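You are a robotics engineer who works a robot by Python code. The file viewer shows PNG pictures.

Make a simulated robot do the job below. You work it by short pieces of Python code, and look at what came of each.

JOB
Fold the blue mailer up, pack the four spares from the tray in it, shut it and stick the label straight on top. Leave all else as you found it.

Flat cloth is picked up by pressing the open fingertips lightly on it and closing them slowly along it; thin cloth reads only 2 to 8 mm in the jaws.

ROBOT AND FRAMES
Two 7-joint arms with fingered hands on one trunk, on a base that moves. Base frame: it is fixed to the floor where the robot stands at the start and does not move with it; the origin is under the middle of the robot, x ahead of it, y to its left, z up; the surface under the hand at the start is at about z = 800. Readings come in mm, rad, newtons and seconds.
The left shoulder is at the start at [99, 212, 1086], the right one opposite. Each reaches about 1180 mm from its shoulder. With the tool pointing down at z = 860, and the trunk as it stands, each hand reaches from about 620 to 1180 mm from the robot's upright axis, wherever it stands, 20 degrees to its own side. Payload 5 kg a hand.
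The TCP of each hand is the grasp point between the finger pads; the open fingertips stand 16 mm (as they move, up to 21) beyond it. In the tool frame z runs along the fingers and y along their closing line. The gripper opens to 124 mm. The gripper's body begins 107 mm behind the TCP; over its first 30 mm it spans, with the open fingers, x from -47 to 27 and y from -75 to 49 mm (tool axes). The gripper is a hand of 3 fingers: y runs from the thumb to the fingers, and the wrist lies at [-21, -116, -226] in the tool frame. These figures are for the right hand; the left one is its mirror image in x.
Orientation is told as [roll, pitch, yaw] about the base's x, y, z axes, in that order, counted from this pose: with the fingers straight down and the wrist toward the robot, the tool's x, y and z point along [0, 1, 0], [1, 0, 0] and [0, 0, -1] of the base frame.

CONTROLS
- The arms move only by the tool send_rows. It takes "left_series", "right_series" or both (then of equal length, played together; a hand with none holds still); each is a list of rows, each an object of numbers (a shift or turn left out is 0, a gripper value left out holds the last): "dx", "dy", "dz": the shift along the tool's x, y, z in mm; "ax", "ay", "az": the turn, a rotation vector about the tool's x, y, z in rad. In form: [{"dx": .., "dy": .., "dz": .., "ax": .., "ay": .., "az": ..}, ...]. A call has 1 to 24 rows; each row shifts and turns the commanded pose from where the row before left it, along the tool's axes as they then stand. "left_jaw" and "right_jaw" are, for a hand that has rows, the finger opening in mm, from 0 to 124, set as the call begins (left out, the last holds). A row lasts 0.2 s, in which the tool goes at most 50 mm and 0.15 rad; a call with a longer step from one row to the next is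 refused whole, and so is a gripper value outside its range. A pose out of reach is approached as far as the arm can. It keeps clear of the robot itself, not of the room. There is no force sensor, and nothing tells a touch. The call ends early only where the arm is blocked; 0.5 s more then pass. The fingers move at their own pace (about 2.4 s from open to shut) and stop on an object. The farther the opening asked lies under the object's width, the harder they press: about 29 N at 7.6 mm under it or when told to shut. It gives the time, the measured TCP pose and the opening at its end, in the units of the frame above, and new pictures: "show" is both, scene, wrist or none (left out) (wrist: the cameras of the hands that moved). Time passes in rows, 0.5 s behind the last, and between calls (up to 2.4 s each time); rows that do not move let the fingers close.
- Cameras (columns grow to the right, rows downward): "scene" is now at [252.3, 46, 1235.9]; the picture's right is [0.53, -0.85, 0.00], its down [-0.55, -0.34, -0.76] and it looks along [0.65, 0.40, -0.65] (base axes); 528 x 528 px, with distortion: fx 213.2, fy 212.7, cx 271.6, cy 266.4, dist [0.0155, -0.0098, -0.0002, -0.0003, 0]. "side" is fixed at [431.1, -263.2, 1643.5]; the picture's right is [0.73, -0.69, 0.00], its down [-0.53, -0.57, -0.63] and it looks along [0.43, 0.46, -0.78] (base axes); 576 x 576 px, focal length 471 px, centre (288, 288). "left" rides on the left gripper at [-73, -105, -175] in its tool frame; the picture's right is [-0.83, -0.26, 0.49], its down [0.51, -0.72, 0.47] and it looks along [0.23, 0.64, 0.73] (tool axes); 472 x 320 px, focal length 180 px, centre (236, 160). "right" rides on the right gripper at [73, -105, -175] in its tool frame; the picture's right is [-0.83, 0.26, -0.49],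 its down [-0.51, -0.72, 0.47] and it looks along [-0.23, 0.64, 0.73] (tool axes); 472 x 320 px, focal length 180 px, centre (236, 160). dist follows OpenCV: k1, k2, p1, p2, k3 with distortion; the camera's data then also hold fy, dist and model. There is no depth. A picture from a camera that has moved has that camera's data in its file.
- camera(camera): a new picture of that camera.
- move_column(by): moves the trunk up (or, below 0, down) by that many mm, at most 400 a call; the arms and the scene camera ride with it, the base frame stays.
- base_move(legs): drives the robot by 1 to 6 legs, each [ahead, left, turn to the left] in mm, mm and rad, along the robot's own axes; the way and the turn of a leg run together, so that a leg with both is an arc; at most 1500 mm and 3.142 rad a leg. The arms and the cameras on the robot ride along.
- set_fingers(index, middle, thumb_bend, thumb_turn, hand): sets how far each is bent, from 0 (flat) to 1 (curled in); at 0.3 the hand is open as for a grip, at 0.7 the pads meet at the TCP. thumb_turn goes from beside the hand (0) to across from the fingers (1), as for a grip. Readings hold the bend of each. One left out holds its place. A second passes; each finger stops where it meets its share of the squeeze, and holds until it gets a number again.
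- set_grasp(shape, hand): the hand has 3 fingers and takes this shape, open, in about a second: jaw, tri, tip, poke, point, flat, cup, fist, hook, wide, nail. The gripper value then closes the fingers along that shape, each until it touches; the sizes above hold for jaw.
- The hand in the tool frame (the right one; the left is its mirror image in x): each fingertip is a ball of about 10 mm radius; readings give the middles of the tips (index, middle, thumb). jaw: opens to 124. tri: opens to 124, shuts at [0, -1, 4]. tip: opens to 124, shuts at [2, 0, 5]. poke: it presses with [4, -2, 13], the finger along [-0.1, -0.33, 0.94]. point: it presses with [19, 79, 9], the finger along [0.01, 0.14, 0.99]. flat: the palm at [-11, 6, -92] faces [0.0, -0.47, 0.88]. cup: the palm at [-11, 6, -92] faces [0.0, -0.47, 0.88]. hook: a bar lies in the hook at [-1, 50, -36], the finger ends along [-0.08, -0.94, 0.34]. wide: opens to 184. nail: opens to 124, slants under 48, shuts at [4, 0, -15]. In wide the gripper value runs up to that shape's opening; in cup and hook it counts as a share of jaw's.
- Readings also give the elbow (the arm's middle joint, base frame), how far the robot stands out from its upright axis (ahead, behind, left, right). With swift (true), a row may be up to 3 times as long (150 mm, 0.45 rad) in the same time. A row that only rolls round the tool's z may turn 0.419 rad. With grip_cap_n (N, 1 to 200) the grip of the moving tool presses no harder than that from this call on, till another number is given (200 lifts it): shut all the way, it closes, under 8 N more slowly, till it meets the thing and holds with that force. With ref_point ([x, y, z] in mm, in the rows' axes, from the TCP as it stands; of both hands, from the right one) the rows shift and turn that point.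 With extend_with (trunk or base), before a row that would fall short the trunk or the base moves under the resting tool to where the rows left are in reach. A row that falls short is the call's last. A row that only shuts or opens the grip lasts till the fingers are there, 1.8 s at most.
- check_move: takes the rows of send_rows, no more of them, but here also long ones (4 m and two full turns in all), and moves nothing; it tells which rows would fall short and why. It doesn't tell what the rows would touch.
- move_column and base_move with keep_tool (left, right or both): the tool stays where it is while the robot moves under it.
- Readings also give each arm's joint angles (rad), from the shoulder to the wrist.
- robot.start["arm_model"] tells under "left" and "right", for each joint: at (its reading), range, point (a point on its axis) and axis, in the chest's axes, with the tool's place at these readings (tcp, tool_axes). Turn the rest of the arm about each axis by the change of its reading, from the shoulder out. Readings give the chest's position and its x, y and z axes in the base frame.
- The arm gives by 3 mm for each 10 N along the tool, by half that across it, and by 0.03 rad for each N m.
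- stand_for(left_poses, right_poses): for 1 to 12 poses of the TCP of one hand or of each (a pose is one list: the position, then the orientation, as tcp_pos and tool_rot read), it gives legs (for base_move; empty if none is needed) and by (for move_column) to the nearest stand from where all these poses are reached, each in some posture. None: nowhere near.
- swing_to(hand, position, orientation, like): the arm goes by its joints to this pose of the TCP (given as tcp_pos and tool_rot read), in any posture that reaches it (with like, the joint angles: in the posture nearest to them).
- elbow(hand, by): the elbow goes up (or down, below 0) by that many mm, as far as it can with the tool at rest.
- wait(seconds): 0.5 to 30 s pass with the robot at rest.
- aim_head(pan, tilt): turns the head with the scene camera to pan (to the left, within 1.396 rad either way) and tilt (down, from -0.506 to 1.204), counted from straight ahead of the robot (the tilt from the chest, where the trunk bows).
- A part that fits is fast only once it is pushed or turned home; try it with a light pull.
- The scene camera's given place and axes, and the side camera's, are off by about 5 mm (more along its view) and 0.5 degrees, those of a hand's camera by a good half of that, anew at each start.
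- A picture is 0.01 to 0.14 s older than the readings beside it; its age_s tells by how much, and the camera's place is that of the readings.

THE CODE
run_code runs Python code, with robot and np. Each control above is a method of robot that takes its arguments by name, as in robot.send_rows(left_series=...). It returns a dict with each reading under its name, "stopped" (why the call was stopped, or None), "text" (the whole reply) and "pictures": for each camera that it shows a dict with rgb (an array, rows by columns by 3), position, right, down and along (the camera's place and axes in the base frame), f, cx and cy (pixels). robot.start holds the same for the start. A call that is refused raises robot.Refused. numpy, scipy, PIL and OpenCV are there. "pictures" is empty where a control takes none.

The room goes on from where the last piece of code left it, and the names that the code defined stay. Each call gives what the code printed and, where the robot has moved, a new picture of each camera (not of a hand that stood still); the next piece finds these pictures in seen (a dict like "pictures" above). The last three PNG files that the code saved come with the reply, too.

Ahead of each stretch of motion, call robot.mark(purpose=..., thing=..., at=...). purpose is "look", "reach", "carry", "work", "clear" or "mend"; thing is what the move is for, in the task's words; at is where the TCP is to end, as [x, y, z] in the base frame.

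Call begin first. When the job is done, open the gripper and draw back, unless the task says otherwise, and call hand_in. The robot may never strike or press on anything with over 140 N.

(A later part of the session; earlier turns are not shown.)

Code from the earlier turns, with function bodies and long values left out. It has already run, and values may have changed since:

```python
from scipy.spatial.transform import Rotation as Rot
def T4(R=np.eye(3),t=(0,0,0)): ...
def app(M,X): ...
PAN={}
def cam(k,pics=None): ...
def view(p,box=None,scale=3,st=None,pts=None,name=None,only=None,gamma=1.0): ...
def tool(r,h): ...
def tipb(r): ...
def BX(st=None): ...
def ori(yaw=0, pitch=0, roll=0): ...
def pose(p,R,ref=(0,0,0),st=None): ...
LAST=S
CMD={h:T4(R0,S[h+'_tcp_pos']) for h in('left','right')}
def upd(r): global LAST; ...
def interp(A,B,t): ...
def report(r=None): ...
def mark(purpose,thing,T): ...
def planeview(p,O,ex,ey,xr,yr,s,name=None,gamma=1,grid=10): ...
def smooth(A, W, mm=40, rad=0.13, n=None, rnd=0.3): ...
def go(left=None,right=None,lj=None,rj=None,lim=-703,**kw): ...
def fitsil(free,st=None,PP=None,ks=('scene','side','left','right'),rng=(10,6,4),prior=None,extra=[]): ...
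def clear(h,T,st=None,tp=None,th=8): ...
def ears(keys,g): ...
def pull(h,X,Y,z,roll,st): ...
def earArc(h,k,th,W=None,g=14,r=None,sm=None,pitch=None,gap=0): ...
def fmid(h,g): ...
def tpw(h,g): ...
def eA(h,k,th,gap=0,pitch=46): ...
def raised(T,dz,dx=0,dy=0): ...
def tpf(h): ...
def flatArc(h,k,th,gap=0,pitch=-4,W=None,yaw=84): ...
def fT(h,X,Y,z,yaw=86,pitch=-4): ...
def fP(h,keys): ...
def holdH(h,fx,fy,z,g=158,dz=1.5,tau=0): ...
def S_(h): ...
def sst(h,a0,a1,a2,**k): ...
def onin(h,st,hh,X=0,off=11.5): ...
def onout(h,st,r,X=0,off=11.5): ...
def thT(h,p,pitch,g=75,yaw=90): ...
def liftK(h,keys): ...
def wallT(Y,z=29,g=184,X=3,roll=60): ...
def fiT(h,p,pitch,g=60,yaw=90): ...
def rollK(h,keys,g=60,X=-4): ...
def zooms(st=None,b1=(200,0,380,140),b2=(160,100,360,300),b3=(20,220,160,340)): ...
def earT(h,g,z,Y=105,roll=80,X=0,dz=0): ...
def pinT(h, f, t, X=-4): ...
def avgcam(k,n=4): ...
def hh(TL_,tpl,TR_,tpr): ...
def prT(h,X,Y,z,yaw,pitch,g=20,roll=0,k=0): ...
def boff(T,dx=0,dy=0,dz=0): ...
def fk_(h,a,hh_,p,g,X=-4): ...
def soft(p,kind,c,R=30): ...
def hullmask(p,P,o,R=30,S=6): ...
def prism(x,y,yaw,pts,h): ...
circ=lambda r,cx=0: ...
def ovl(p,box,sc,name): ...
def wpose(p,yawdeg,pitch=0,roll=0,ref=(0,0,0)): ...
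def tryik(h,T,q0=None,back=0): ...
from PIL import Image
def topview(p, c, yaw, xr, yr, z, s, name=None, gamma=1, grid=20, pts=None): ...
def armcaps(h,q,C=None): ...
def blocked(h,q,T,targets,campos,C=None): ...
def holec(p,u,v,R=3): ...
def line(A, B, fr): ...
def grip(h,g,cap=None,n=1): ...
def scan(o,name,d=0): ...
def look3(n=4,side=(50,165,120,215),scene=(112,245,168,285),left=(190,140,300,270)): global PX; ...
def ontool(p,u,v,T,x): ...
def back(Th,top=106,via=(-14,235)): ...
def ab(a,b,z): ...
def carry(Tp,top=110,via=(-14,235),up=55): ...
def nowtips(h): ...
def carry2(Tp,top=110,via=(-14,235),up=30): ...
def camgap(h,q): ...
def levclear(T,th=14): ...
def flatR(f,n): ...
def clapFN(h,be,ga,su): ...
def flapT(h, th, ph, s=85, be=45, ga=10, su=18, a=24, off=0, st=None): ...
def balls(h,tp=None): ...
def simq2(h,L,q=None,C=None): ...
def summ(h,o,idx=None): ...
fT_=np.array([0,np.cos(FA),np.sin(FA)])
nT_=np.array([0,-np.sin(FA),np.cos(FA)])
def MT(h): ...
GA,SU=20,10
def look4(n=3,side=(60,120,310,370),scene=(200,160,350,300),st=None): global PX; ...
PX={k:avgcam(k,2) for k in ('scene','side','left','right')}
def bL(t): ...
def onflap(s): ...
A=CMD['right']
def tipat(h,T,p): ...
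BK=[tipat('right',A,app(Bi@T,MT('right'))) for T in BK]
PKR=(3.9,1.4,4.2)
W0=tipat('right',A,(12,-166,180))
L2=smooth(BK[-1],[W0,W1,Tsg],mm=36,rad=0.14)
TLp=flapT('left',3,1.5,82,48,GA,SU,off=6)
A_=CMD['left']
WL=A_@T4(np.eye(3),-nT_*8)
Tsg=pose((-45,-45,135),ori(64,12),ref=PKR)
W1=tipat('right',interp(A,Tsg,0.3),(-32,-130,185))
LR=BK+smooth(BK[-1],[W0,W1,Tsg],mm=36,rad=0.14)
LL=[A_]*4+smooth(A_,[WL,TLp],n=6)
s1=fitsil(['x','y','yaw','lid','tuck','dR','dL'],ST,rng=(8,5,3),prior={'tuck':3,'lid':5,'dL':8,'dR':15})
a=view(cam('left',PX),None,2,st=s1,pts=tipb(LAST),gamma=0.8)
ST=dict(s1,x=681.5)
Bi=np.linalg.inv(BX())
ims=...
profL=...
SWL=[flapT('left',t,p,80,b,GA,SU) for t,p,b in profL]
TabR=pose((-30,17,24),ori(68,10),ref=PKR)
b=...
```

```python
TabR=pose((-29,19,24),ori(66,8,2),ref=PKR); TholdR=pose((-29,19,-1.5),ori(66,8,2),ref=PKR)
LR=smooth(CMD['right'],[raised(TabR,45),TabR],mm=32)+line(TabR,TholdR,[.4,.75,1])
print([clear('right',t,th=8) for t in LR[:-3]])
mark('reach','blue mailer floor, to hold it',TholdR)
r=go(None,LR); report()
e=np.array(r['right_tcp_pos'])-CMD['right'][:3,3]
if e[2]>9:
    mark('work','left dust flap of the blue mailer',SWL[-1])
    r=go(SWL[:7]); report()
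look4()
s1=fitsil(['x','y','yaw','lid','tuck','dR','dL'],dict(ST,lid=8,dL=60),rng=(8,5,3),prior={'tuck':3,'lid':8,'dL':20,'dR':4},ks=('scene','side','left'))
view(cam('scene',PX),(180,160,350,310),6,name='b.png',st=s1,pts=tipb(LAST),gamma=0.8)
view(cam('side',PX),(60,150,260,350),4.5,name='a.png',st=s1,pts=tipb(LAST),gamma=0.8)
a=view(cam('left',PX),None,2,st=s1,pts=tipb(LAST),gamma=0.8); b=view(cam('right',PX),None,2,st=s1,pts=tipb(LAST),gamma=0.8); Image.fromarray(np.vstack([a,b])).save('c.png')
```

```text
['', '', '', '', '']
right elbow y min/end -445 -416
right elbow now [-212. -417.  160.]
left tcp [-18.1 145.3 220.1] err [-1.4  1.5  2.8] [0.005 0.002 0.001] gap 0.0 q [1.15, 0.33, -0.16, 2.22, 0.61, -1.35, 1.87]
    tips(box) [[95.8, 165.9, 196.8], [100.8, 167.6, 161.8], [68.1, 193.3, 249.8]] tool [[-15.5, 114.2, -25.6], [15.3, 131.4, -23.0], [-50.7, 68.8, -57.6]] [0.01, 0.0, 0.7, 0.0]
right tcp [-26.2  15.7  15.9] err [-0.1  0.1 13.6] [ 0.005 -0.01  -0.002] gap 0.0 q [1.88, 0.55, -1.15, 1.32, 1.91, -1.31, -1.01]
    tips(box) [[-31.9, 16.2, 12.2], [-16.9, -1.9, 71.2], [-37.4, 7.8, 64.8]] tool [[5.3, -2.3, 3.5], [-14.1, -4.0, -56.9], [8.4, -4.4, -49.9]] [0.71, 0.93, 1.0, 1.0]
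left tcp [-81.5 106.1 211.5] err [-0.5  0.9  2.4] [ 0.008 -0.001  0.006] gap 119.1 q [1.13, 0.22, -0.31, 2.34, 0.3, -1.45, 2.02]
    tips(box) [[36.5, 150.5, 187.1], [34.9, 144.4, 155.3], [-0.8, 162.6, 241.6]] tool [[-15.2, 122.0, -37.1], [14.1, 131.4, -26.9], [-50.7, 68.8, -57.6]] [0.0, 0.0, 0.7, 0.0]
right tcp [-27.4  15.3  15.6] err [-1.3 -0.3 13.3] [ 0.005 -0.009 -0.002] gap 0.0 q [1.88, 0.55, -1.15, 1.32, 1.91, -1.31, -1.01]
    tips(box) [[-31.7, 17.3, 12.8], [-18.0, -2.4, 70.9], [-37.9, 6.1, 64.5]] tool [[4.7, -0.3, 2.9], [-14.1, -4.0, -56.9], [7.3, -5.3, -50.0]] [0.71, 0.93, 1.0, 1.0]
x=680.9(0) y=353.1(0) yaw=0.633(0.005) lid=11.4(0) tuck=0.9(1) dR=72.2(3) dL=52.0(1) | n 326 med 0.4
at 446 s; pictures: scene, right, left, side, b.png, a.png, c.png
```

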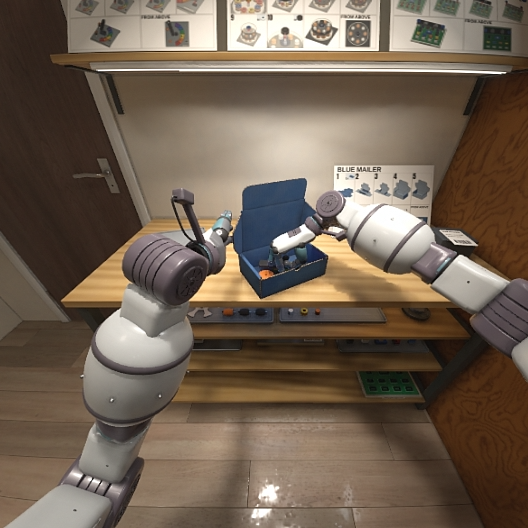

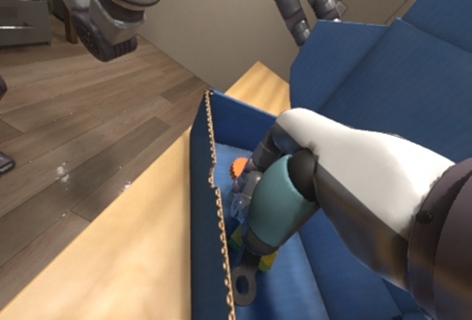

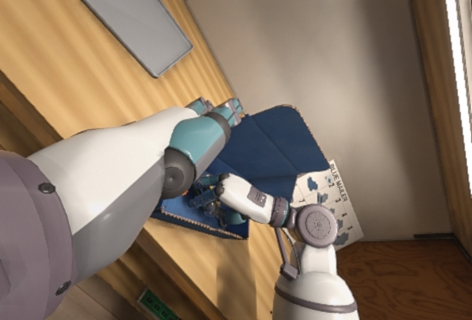

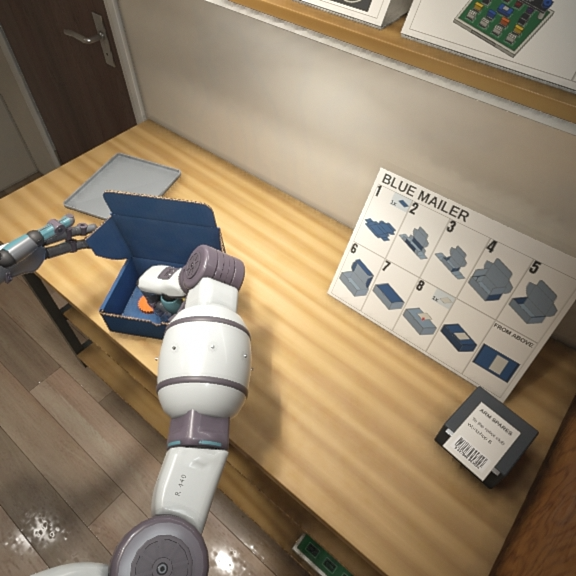

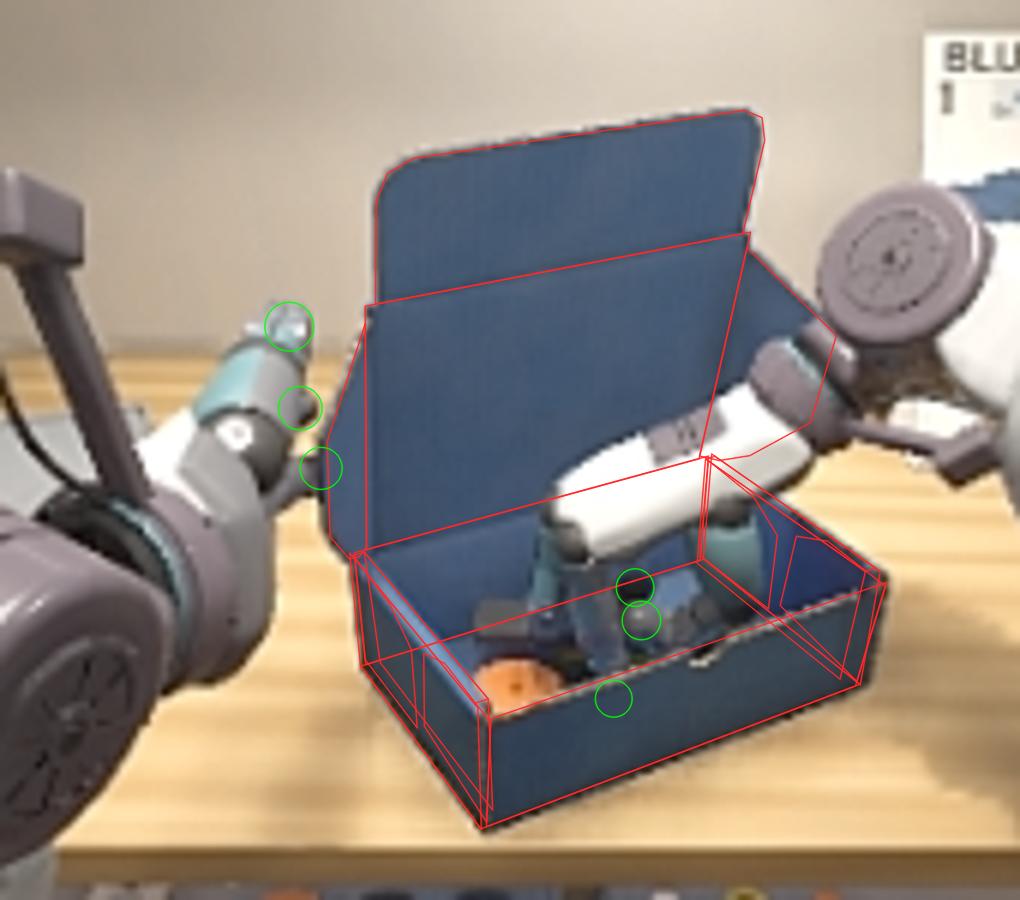

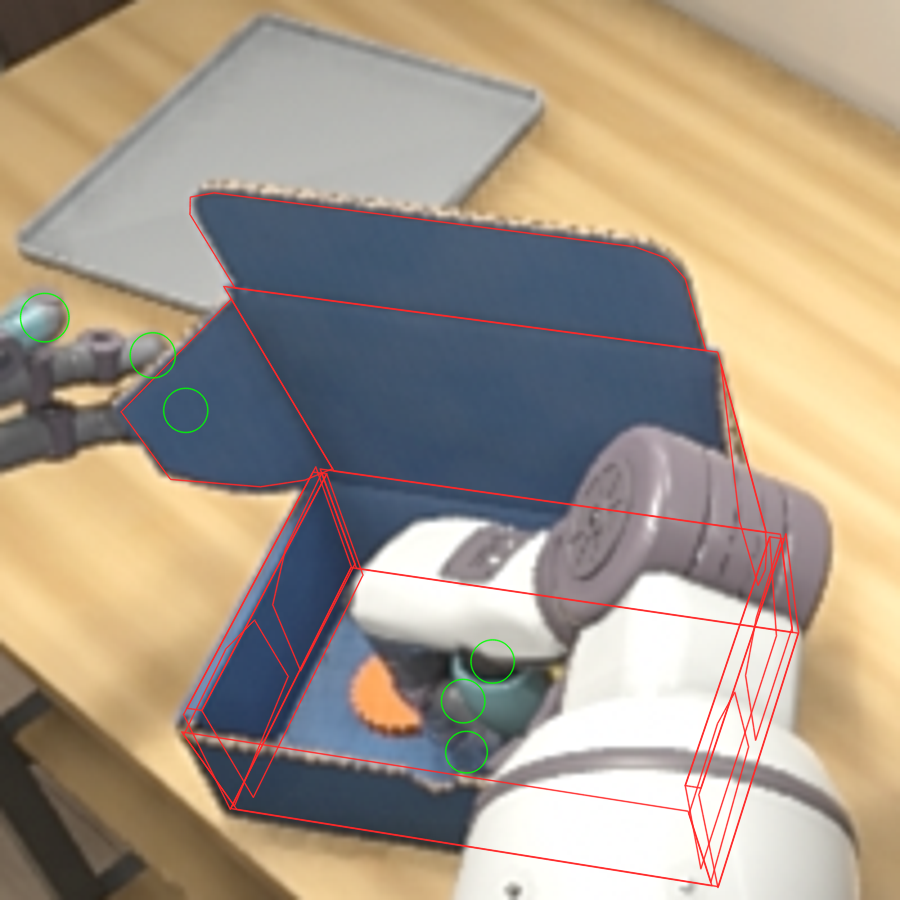

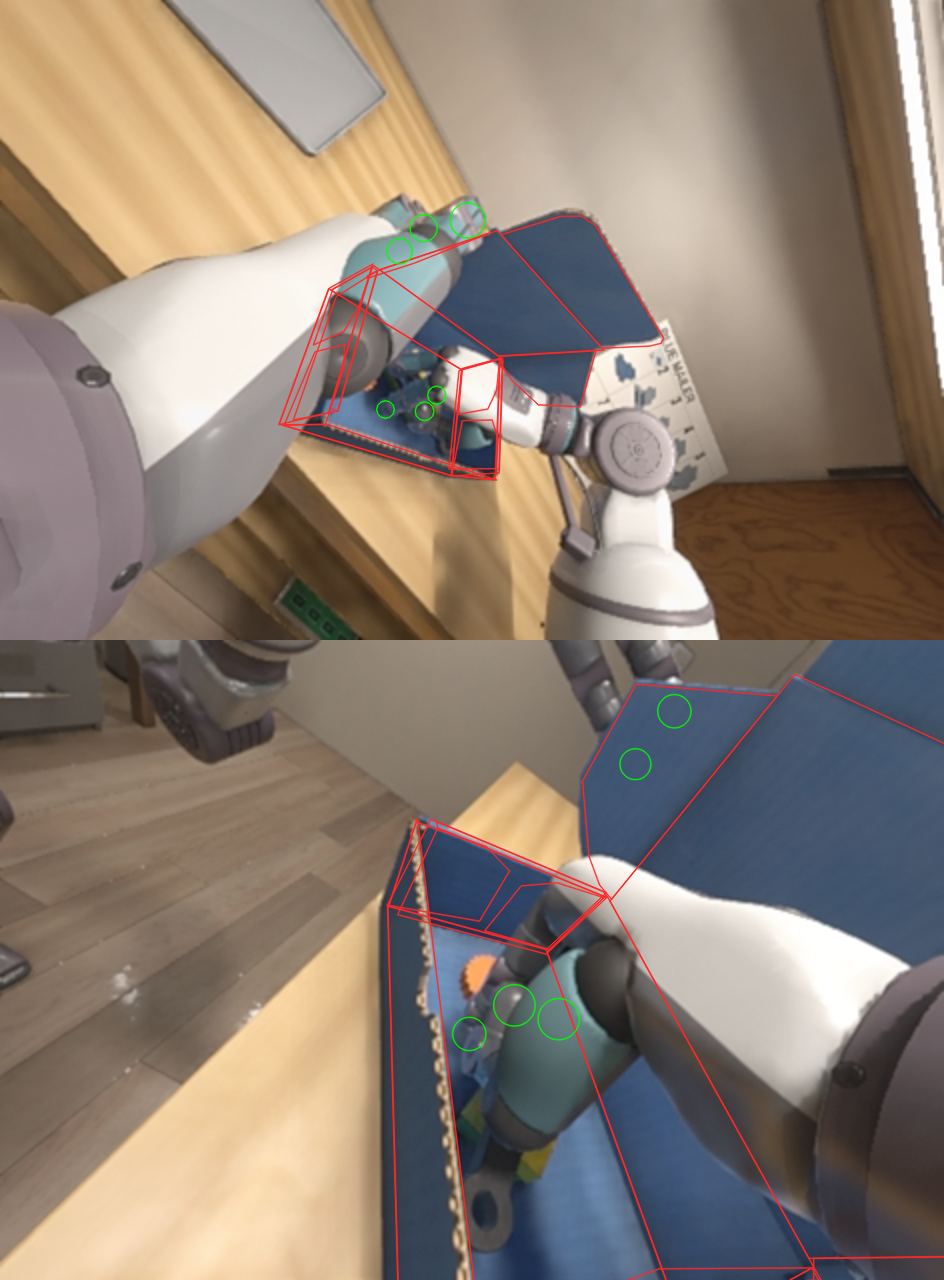

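```python
profL2=[(72,7,43),(86,5,42),(100,4,40),(114,3,37),(128,2,34),(142,1,32)]
r=go([flapT('left',t,p,80,b,GA,SU) for t,p,b in profL2]); report()
PX={k:avgcam(k,2) for k in ('scene','side','left','right')}
s1=fitsil(['x','y','yaw','lid','tuck','dR','dL'],dict(ST,lid=1,dL=135),rng=(8,5,3),prior={'tuck':3,'lid':8,'dL':20,'dR':4},ks=('scene','side','right'))
view(cam('side',PX),(60,150,260,350),4.5,name='c.png',st=s1,pts=tipb(LAST),gamma=0.8)
r=go([flapT('left',t,2,80,b,GA,SU) for t,b in((120,34),(98,37),(78,39),(62,40))]); report()
PX={k:avgcam(k,3) for k in ('scene','side','left','right')}
s1=fitsil(['x','y','yaw','lid','tuck','dR','dL'],dict(ST,lid=2,dL=68),rng=(8,5,3),prior={'tuck':3,'lid':8,'dL':20,'dR':4},ks=('scene','side','left','right'))
view(cam('scene',PX),(180,160,350,310),6,name='b.png',st=s1,pts=tipb(LAST),gamma=0.8)
view(cam('side',PX),(60,150,260,350),4.5,name='a.png',st=s1,pts=tipb(LAST),gamma=0.8)
```

```text
left tcp [-67.7  27.4 217.2] err [-3.2  1.9  3.1] [0.005 0.001 0.005] gap 0.0 q [1.3, 0.2, -0.6, 2.19, -0.02, -1.51, 2.33]
    tips(box) [[38.4, 87.9, 193.2], [36.8, 83.9, 159.7], [-0.4, 99.5, 247.1]] tool [[-15.9, 119.7, -30.2], [15.5, 129.1, -22.3], [-50.7, 68.8, -57.6]] [0.0, 0.01, 0.7, 0.0]
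right tcp [-27.5  15.   15.6] err [-1.4 -0.6 13.3] [ 0.005 -0.009 -0.001] gap 0.0 q [1.88, 0.55, -1.15, 1.32, 1.92, -1.31, -1.01]
    tips(box) [[-32.3, 17.3, 11.4], [-18.1, -2.6, 70.9], [-38.0, 5.8, 64.5]] tool [[5.2, -0.4, 4.3], [-14.1, -4.0, -56.9], [7.3, -5.3, -50.0]] [0.71, 0.93, 1.0, 1.0]
x=679.8(1) y=351.7(0) yaw=0.627(0.005) lid=0.3(0) tuck=-0.1(1) dR=74.3(3) dL=141.6(24) | n 304 med 0.51
left tcp [-69.6  93.9 212.2] err [ 1.3 -1.1 -1.3] [ 0.007 -0.004  0.002] gap 0.0 q [1.22, 0.36, -0.47, 2.31, 0.24, -1.42, 2.24]
    tips(box) [[44.1, 138.8, 188.8], [43.4, 137.1, 155.1], [7.1, 155.7, 242.6]] tool [[-15.9, 119.7, -30.2], [15.4, 130.7, -24.1], [-50.7, 68.8, -57.6]] [0.0, 0.0, 0.7, 0.0]
right tcp [-28.7  13.9  16.1] err [-2.6 -1.6 13.8] [ 0.005 -0.009 -0.001] gap 0.0 q [1.88, 0.55, -1.15, 1.32, 1.92, -1.31, -1.01]
    tips(box) [[-32.7, 17.3, 12.6], [-19.4, -3.7, 71.4], [-39.2, 4.8, 65.0]] tool [[4.9, 0.9, 3.8], [-14.1, -4.0, -56.9], [7.3, -5.3, -50.0]] [0.71, 0.93, 1.0, 1.0]
x=680.4(0) y=352.6(0) yaw=0.633(0.005) lid=2.9(0) tuck=-2.9(1) dR=73.3(3) dL=73.1(1) | n 424 med 0.5
at 450 s; pictures: scene, left, side, c.png, b.png, a.png
```

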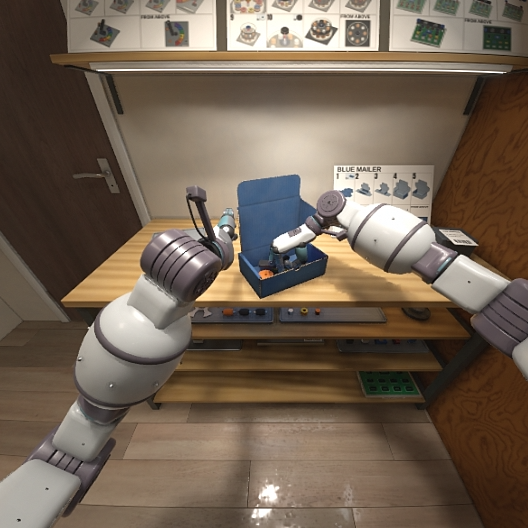

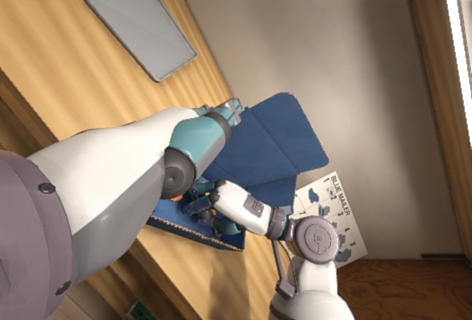

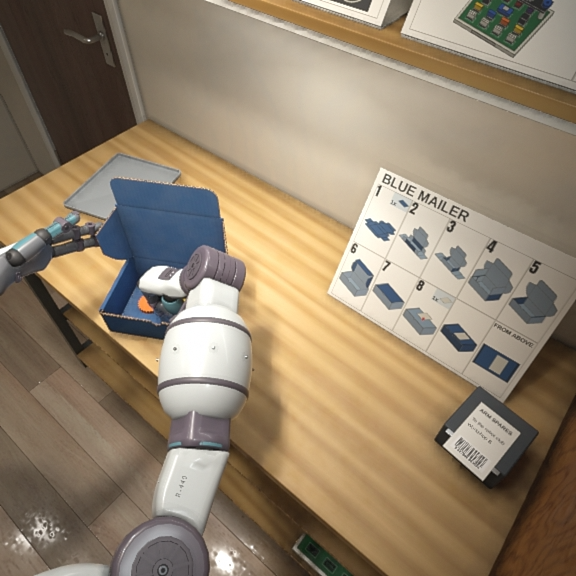

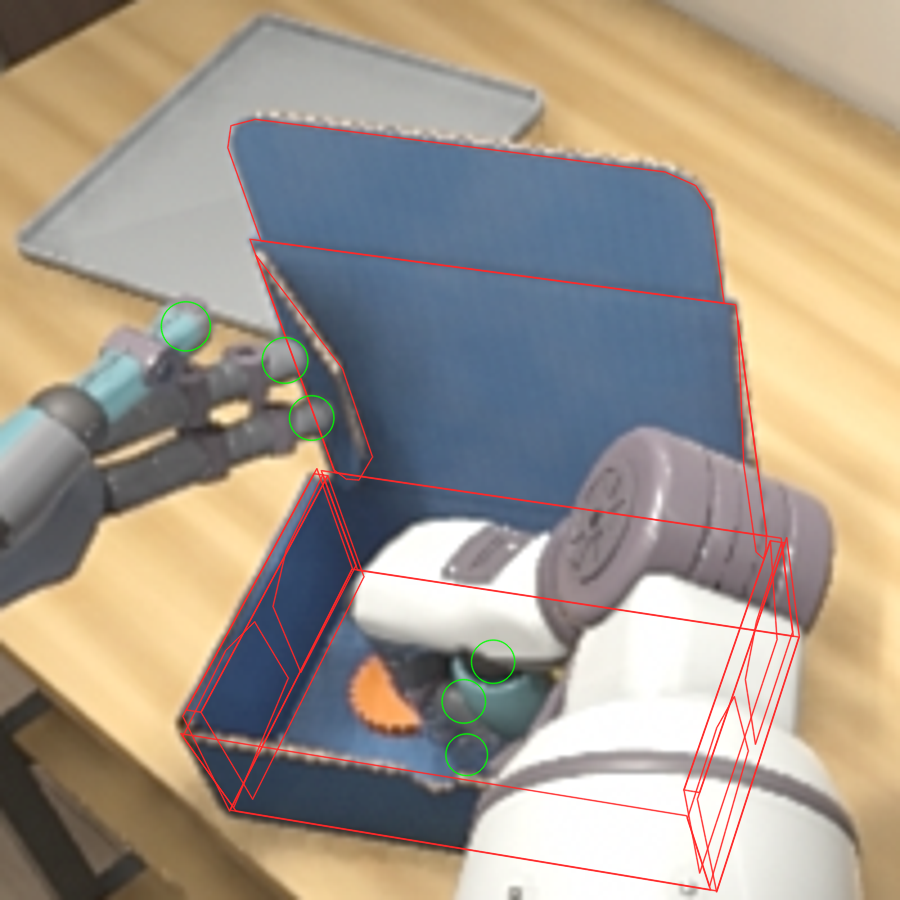

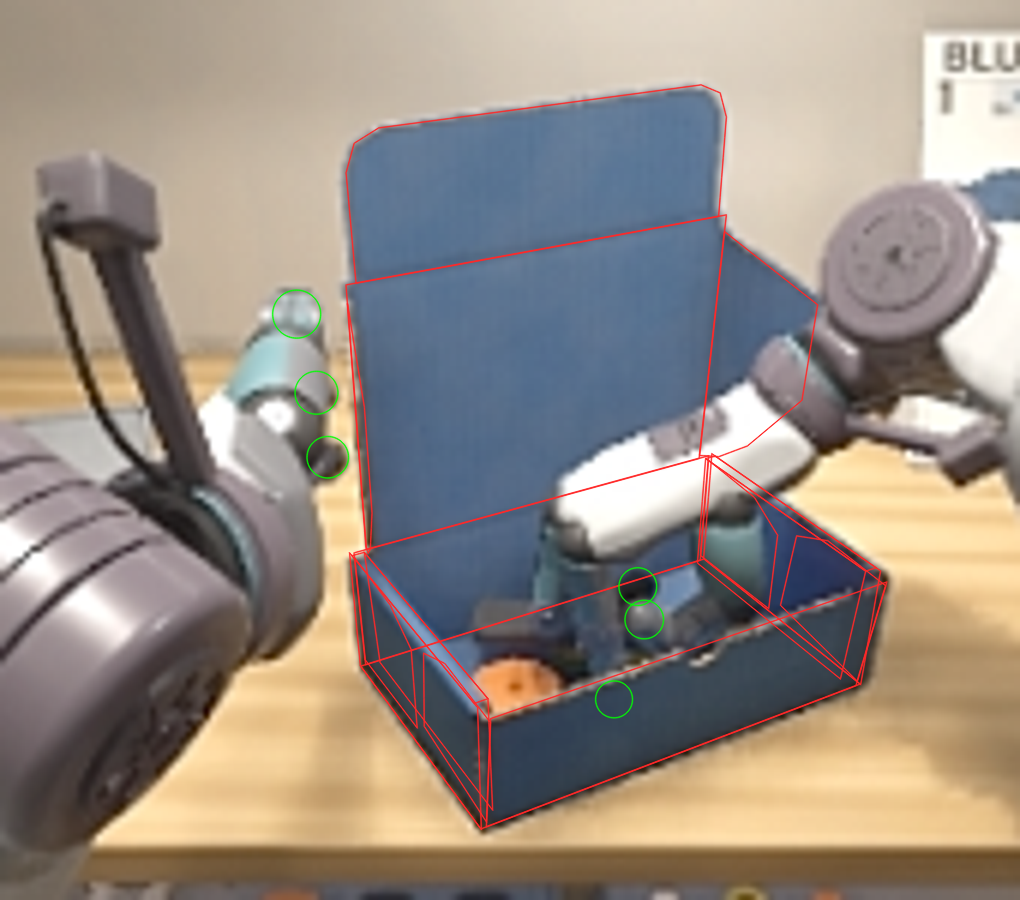

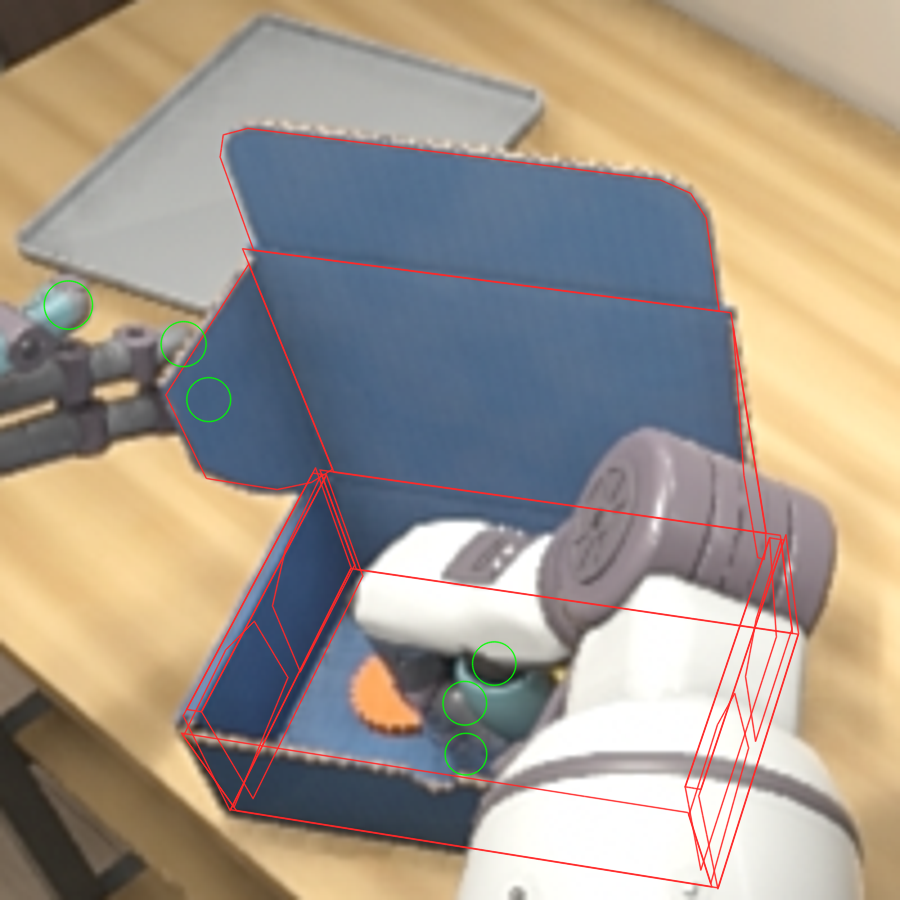

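```python
ST=dict(s1,x=680.8,lid=2.5,tuck=-1.5); Bi=np.linalg.inv(BX())
def tuckT(h,ph,ta,Y,psi,el,a=24,off=0,rollh=0,t=None,st=None):
    # flat hand, palm down, middle finger across the tuck's edge (or its tip on the face)
    p,A=np.radians([ph,ph+ta]); K=np.array([76.6-150*np.sin(p),Y,77.5+150*np.cos(p)]); v=np.array([-np.sin(A),0,np.cos(A)]); m=np.array([np.cos(A),0,np.sin(A)])
    ps_,e=np.radians([psi,el]); f=np.array([np.cos(ps_)*np.cos(e),np.sin(ps_)*np.cos(e),np.sin(e)])
    fh=f*(1,0,1); fh/=np.linalg.norm(fh); n=np.array([fh[2],0,-fh[0]]); n2=Rot.from_rotvec(f*np.radians(rollh)).apply(n)
    if t is not None: c=K+v*t+m*(10.2+off)
    elif fh@m>0: c=K+v*68+m*1.5*(1-abs(n@v))+fh*a-n*(9.5+off)
    else: c=K+v*(68-a)+m*(10.2+off)
    return pose(c,flatR(f,n2),ref=MT(h),st=st)
profT=[(2.5,-1,-1),(6,1,-2),(10,4,-3),(12,11,-5),(12,22,-6),(12,34,-5),(11,47,-4),(10,60,-3),(9,73,-3),(8,86,-3),(7,98,-3)]
for psi,el,ro in((-25,-15,0),(-35,-15,0),(-30,-8,0),(-30,-15,-15),(-30,-15,15)):
    TK=[tuckT('left',p,t,45,psi,el,off=o,rollh=ro) for p,t,o in profT]
    Tpre=tuckT('left',2.5,-1,45,psi,el,off=8,rollh=ro)
    A=CMD['left']; W0=tipat('left',interp(A,Tpre,0.2),(25,160,200)); W1=tipat('left',interp(A,Tpre,0.75),(40,105,325)); W2=raised(Tpre,10,-12)
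    L=smooth(A,[W0,W1,W2,Tpre],mm=40,rad=0.14); o=simq2('left',L+TK)
    print(psi,el,ro,len(L),summ('left',o))
psi,el,ro=-30,-15,0
TK=[tuckT('left',p,t,45,psi,el,off=o,rollh=ro) for p,t,o in profT]; Tpre=tuckT('left',2.5,-1,45,psi,el,off=8,rollh=ro)
W0=tipat('left',interp(A,Tpre,0.2),(25,160,200)); W1=tipat('left',interp(A,Tpre,0.75),(40,105,325)); W2=raised(Tpre,10,-12)
L=smooth(A,[W0,W1,W2,Tpre],mm=40,rad=0.14)
TRn=tool(LAST,'right')
for T in L: print(np.round(app(Bi@T,MT('left'))),clear('left',T,th=22),hh(T,None,TRn,None))
for (p,t,o),T in zip(profT,TK): print(p,t,np.round(app(Bi@T,MT('left'))),clear('left',T,st=dict(ST,lid=p,tuck=t),th=15),hh(T,None,TRn,None),'|',clear('right',TRn,st=dict(ST,lid=p,tuck=t),th=20))
```

```text
-25 -15 0 12 e0.000 m0.15 elbY399 elbZ-56..195 cam110 [1.94, 0.52, -1.32, 2.19, 0.25, -1.75, 1.53]
-35 -15 0 12 e0.000 m0.14 elbY403 elbZ-57..159 cam110 [1.75, 0.59, -1.11, 2.24, 0.25, -1.56, 1.35]
-30 -8 0 13 e0.000 m0.14 elbY399 elbZ-59..159 cam110 [1.75, 0.57, -1.22, 2.22, 0.03, -1.61, 1.35]
-30 -15 -15 10 e0.000 m0.14 elbY400 elbZ-55..148 cam110 [1.76, 0.51, -1.14, 2.21, 0.19, -1.65, 1.62]
-30 -15 15 14 e0.000 m0.14 elbY401 elbZ-57..206 cam110 [1.93, 0.6, -1.3, 2.22, 0.27, -1.66, 1.25]
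[ 36. 148. 175.] dL:mid+13,idx+8 Lmid-Ridx +113
[ 29. 156. 194.] dL:mid+19 Lmid-Ridx +126
[ 30. 156. 214.]  Lmid-Ridx +137
[ 34. 151. 235.]  Lmid-Ridx +149
[ 37. 144. 255.]  Lmid-Ridx +160
[ 40. 135. 275.]  Lmid-Ridx +172
[ 41. 125. 294.]  Lmid-Rpalm +182
[ 43. 114. 310.]  Lth-Rwrist +181
[ 47.  99. 321.]  Lth-Rwrist +167
[ 60.  80. 322.] tuck:mid+15 Lth-Rwrist +147
[ 75.  59. 318.] tuck:mid+10,idx+20 Lth-Rwrist +124
[ 96.  45. 305.] tuck:mid+5,idx-4 Lth-Rwrist +109
2.5 -1 [ 94.  45. 296.] tuck:mid-3,idx-8 Lth-Rwrist +103 | base:idx+0 F:th+11 dR:wrist+15 bench:idx+4
6 1 [ 78.  45. 294.] tuck:mid-4,idx-8 Lth-Rwrist +97 | base:idx+0 F:th+11 dR:wrist+12 bench:idx+4
10 4 [ 59.  45. 290.] tuck:mid-5,idx-7 Lth-Rwrist +90 | base:idx+0 F:th+11 dR:wrist+10 bench:idx+4
12 11 [ 43.  45. 284.] tuck:mid-7,idx-5 Lth-Rwrist +85 | base:idx+0 F:th+11 dR:cuff+19,wrist+10 bench:idx+4
12 22 [ 32.  45. 277.] tuck:mid-8,idx-4 Lth-Rwrist +81 | base:idx+0 F:th+11 dR:cuff+19,wrist+10 bench:idx+4
12 34 [ 21.  45. 269.] tuck:mid-7,idx-4 Lth-Rwrist +78 | base:idx+0 F:th+11 dR:cuff+19,wrist+10 bench:idx+4
11 47 [ 15.  45. 260.] tuck:mid-5,idx-5 Lth-Rwrist +75 | base:idx+0 F:th+11 tuck:wrist+12 dR:wrist+10 bench:idx+4
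10 60 [ 12.  45. 249.] tuck:mid-4,idx-6 Lth-Rwrist +73 | base:idx+0 F:th+11 tuck:wrist+4 dR:wrist+10 bench:idx+4
9 73 [ 11.  45. 239.] tuck:mid-6,idx-8 Lth-Rcuff +68 | base:idx+0 F:th+11 tuck:cuff+16,wrist+0 dR:wrist+11 bench:idx+4
8 86 [ 11.  45. 230.] tuck:mid-6,idx-4 Lth-Rcuff +63 | base:idx+0 F:th+11 tuck:cuff+10,wrist+2 dR:wrist+11 bench:idx+4
7 98 [ 14.  45. 222.] tuck:mid-6,idx+1 Lth-Rcuff +58 | base:idx+0 F:th+11 tuck:cuff+9,wrist+8 dR:wrist+11 bench:idx+4
at 450 s; pictures: none, as the robot has not moved
```

```python
import inspect
for k,v in PAN.items(): print(k,v)
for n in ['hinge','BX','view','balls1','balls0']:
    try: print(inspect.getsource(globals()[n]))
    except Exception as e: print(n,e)
report()
look4(st=None)
```

```text
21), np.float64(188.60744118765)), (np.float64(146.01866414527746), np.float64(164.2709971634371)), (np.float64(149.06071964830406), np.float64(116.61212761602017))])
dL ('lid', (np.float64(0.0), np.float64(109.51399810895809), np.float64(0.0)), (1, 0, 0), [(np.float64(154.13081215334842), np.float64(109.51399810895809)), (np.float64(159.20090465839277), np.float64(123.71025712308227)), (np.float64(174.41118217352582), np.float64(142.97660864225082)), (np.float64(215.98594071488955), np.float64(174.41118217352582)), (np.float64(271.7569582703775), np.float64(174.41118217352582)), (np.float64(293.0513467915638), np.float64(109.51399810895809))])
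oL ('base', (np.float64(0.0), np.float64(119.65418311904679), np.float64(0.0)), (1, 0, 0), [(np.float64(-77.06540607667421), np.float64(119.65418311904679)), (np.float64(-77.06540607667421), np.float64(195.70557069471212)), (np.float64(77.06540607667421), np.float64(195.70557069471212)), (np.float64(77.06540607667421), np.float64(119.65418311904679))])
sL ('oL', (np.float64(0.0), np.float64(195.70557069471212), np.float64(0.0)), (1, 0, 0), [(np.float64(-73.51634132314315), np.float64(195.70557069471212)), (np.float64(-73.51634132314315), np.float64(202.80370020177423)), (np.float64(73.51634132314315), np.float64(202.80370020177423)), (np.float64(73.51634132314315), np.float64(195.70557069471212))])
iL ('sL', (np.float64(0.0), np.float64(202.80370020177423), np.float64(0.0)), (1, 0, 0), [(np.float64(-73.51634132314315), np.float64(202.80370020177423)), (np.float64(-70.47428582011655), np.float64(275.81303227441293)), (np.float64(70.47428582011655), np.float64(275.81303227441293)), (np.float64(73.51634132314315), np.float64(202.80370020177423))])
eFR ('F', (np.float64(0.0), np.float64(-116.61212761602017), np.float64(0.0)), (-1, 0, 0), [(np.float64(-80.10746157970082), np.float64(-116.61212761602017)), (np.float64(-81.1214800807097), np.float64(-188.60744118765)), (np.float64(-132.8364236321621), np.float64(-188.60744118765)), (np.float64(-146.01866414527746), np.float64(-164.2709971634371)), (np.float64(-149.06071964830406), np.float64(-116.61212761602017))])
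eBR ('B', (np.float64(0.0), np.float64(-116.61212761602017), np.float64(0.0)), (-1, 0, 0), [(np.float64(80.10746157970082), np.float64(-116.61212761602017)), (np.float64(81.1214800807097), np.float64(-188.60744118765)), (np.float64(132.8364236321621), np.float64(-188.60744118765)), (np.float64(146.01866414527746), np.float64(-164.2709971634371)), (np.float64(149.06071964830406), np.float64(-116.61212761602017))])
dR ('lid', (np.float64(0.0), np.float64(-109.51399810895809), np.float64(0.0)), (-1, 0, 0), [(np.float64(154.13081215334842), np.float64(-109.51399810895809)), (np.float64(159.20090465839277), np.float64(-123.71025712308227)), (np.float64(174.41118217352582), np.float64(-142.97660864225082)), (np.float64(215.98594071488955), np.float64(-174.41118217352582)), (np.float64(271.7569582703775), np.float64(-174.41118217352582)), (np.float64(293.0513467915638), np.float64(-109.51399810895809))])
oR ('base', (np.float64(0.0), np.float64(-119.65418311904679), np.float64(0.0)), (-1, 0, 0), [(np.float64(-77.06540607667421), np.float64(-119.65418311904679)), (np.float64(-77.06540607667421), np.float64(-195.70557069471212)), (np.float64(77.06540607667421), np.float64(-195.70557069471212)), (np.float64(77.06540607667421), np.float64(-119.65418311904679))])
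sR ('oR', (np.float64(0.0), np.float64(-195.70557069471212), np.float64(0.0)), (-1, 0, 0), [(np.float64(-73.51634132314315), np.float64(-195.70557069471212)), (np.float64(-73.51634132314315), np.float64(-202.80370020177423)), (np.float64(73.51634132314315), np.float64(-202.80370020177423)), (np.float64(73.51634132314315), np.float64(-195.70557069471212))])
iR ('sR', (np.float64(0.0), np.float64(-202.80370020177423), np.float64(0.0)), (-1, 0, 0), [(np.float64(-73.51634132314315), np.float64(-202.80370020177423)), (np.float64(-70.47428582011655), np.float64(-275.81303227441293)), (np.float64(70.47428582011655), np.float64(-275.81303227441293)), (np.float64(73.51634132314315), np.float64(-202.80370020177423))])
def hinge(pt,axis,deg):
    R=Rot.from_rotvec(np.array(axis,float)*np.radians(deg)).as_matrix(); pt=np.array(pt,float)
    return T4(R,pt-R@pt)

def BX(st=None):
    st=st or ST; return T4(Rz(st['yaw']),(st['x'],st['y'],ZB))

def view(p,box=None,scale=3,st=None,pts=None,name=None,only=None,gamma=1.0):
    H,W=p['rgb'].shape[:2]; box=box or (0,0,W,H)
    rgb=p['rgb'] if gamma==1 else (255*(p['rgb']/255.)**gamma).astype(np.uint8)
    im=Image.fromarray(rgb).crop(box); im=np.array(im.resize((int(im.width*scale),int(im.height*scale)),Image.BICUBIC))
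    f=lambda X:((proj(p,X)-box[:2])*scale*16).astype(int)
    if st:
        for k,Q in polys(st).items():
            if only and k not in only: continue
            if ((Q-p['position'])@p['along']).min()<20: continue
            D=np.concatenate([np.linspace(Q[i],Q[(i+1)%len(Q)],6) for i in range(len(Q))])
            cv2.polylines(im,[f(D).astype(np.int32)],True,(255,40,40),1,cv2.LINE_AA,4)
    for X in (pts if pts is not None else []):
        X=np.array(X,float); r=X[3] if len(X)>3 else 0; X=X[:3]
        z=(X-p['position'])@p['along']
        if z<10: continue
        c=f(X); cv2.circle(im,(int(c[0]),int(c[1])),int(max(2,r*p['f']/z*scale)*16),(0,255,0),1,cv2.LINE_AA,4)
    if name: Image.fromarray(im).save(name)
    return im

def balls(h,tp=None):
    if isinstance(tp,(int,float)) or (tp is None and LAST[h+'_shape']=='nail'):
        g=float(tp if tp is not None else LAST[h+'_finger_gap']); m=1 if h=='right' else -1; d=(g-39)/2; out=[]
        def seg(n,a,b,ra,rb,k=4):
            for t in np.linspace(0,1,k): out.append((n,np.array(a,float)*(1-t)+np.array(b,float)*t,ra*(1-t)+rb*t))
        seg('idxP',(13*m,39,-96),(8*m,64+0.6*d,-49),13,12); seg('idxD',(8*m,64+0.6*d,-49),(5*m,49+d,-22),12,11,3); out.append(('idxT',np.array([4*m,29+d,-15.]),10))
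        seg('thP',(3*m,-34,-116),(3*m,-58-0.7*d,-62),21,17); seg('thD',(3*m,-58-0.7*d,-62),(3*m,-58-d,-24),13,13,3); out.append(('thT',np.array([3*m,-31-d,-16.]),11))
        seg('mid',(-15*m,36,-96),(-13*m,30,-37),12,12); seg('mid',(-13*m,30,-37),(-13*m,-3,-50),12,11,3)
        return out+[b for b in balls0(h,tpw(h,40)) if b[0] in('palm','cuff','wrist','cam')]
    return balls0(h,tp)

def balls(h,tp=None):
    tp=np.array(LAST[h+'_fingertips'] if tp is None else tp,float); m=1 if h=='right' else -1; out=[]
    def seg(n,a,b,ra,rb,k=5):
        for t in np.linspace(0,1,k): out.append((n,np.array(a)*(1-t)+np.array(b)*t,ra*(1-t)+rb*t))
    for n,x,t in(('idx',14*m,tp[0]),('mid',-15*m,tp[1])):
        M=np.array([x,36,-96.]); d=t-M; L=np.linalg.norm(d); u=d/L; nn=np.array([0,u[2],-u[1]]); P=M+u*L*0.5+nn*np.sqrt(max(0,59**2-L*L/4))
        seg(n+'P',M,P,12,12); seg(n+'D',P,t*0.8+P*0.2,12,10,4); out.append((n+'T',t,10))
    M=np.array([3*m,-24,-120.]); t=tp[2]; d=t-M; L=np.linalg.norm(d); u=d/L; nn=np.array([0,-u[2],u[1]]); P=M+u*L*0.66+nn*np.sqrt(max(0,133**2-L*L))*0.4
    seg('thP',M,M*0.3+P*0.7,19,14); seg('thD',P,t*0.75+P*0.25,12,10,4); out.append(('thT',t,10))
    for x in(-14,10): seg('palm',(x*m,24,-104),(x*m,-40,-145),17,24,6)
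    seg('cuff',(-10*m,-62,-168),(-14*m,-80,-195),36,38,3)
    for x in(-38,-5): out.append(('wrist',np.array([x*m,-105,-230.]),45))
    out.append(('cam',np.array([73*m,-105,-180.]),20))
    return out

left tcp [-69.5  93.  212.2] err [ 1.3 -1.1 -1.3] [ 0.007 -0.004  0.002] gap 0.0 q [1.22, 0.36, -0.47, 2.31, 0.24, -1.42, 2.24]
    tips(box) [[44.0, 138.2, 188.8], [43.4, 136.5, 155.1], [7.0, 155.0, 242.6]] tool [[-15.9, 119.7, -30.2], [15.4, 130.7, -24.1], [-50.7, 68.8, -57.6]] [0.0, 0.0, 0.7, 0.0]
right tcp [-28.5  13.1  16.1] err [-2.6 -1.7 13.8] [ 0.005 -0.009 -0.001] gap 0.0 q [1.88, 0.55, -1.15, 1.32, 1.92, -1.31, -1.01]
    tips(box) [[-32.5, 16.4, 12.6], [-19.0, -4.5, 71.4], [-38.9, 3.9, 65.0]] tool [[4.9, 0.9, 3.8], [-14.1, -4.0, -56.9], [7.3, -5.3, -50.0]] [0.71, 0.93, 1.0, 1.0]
at 450 s; pictures: a.png, b.png, c.png
```

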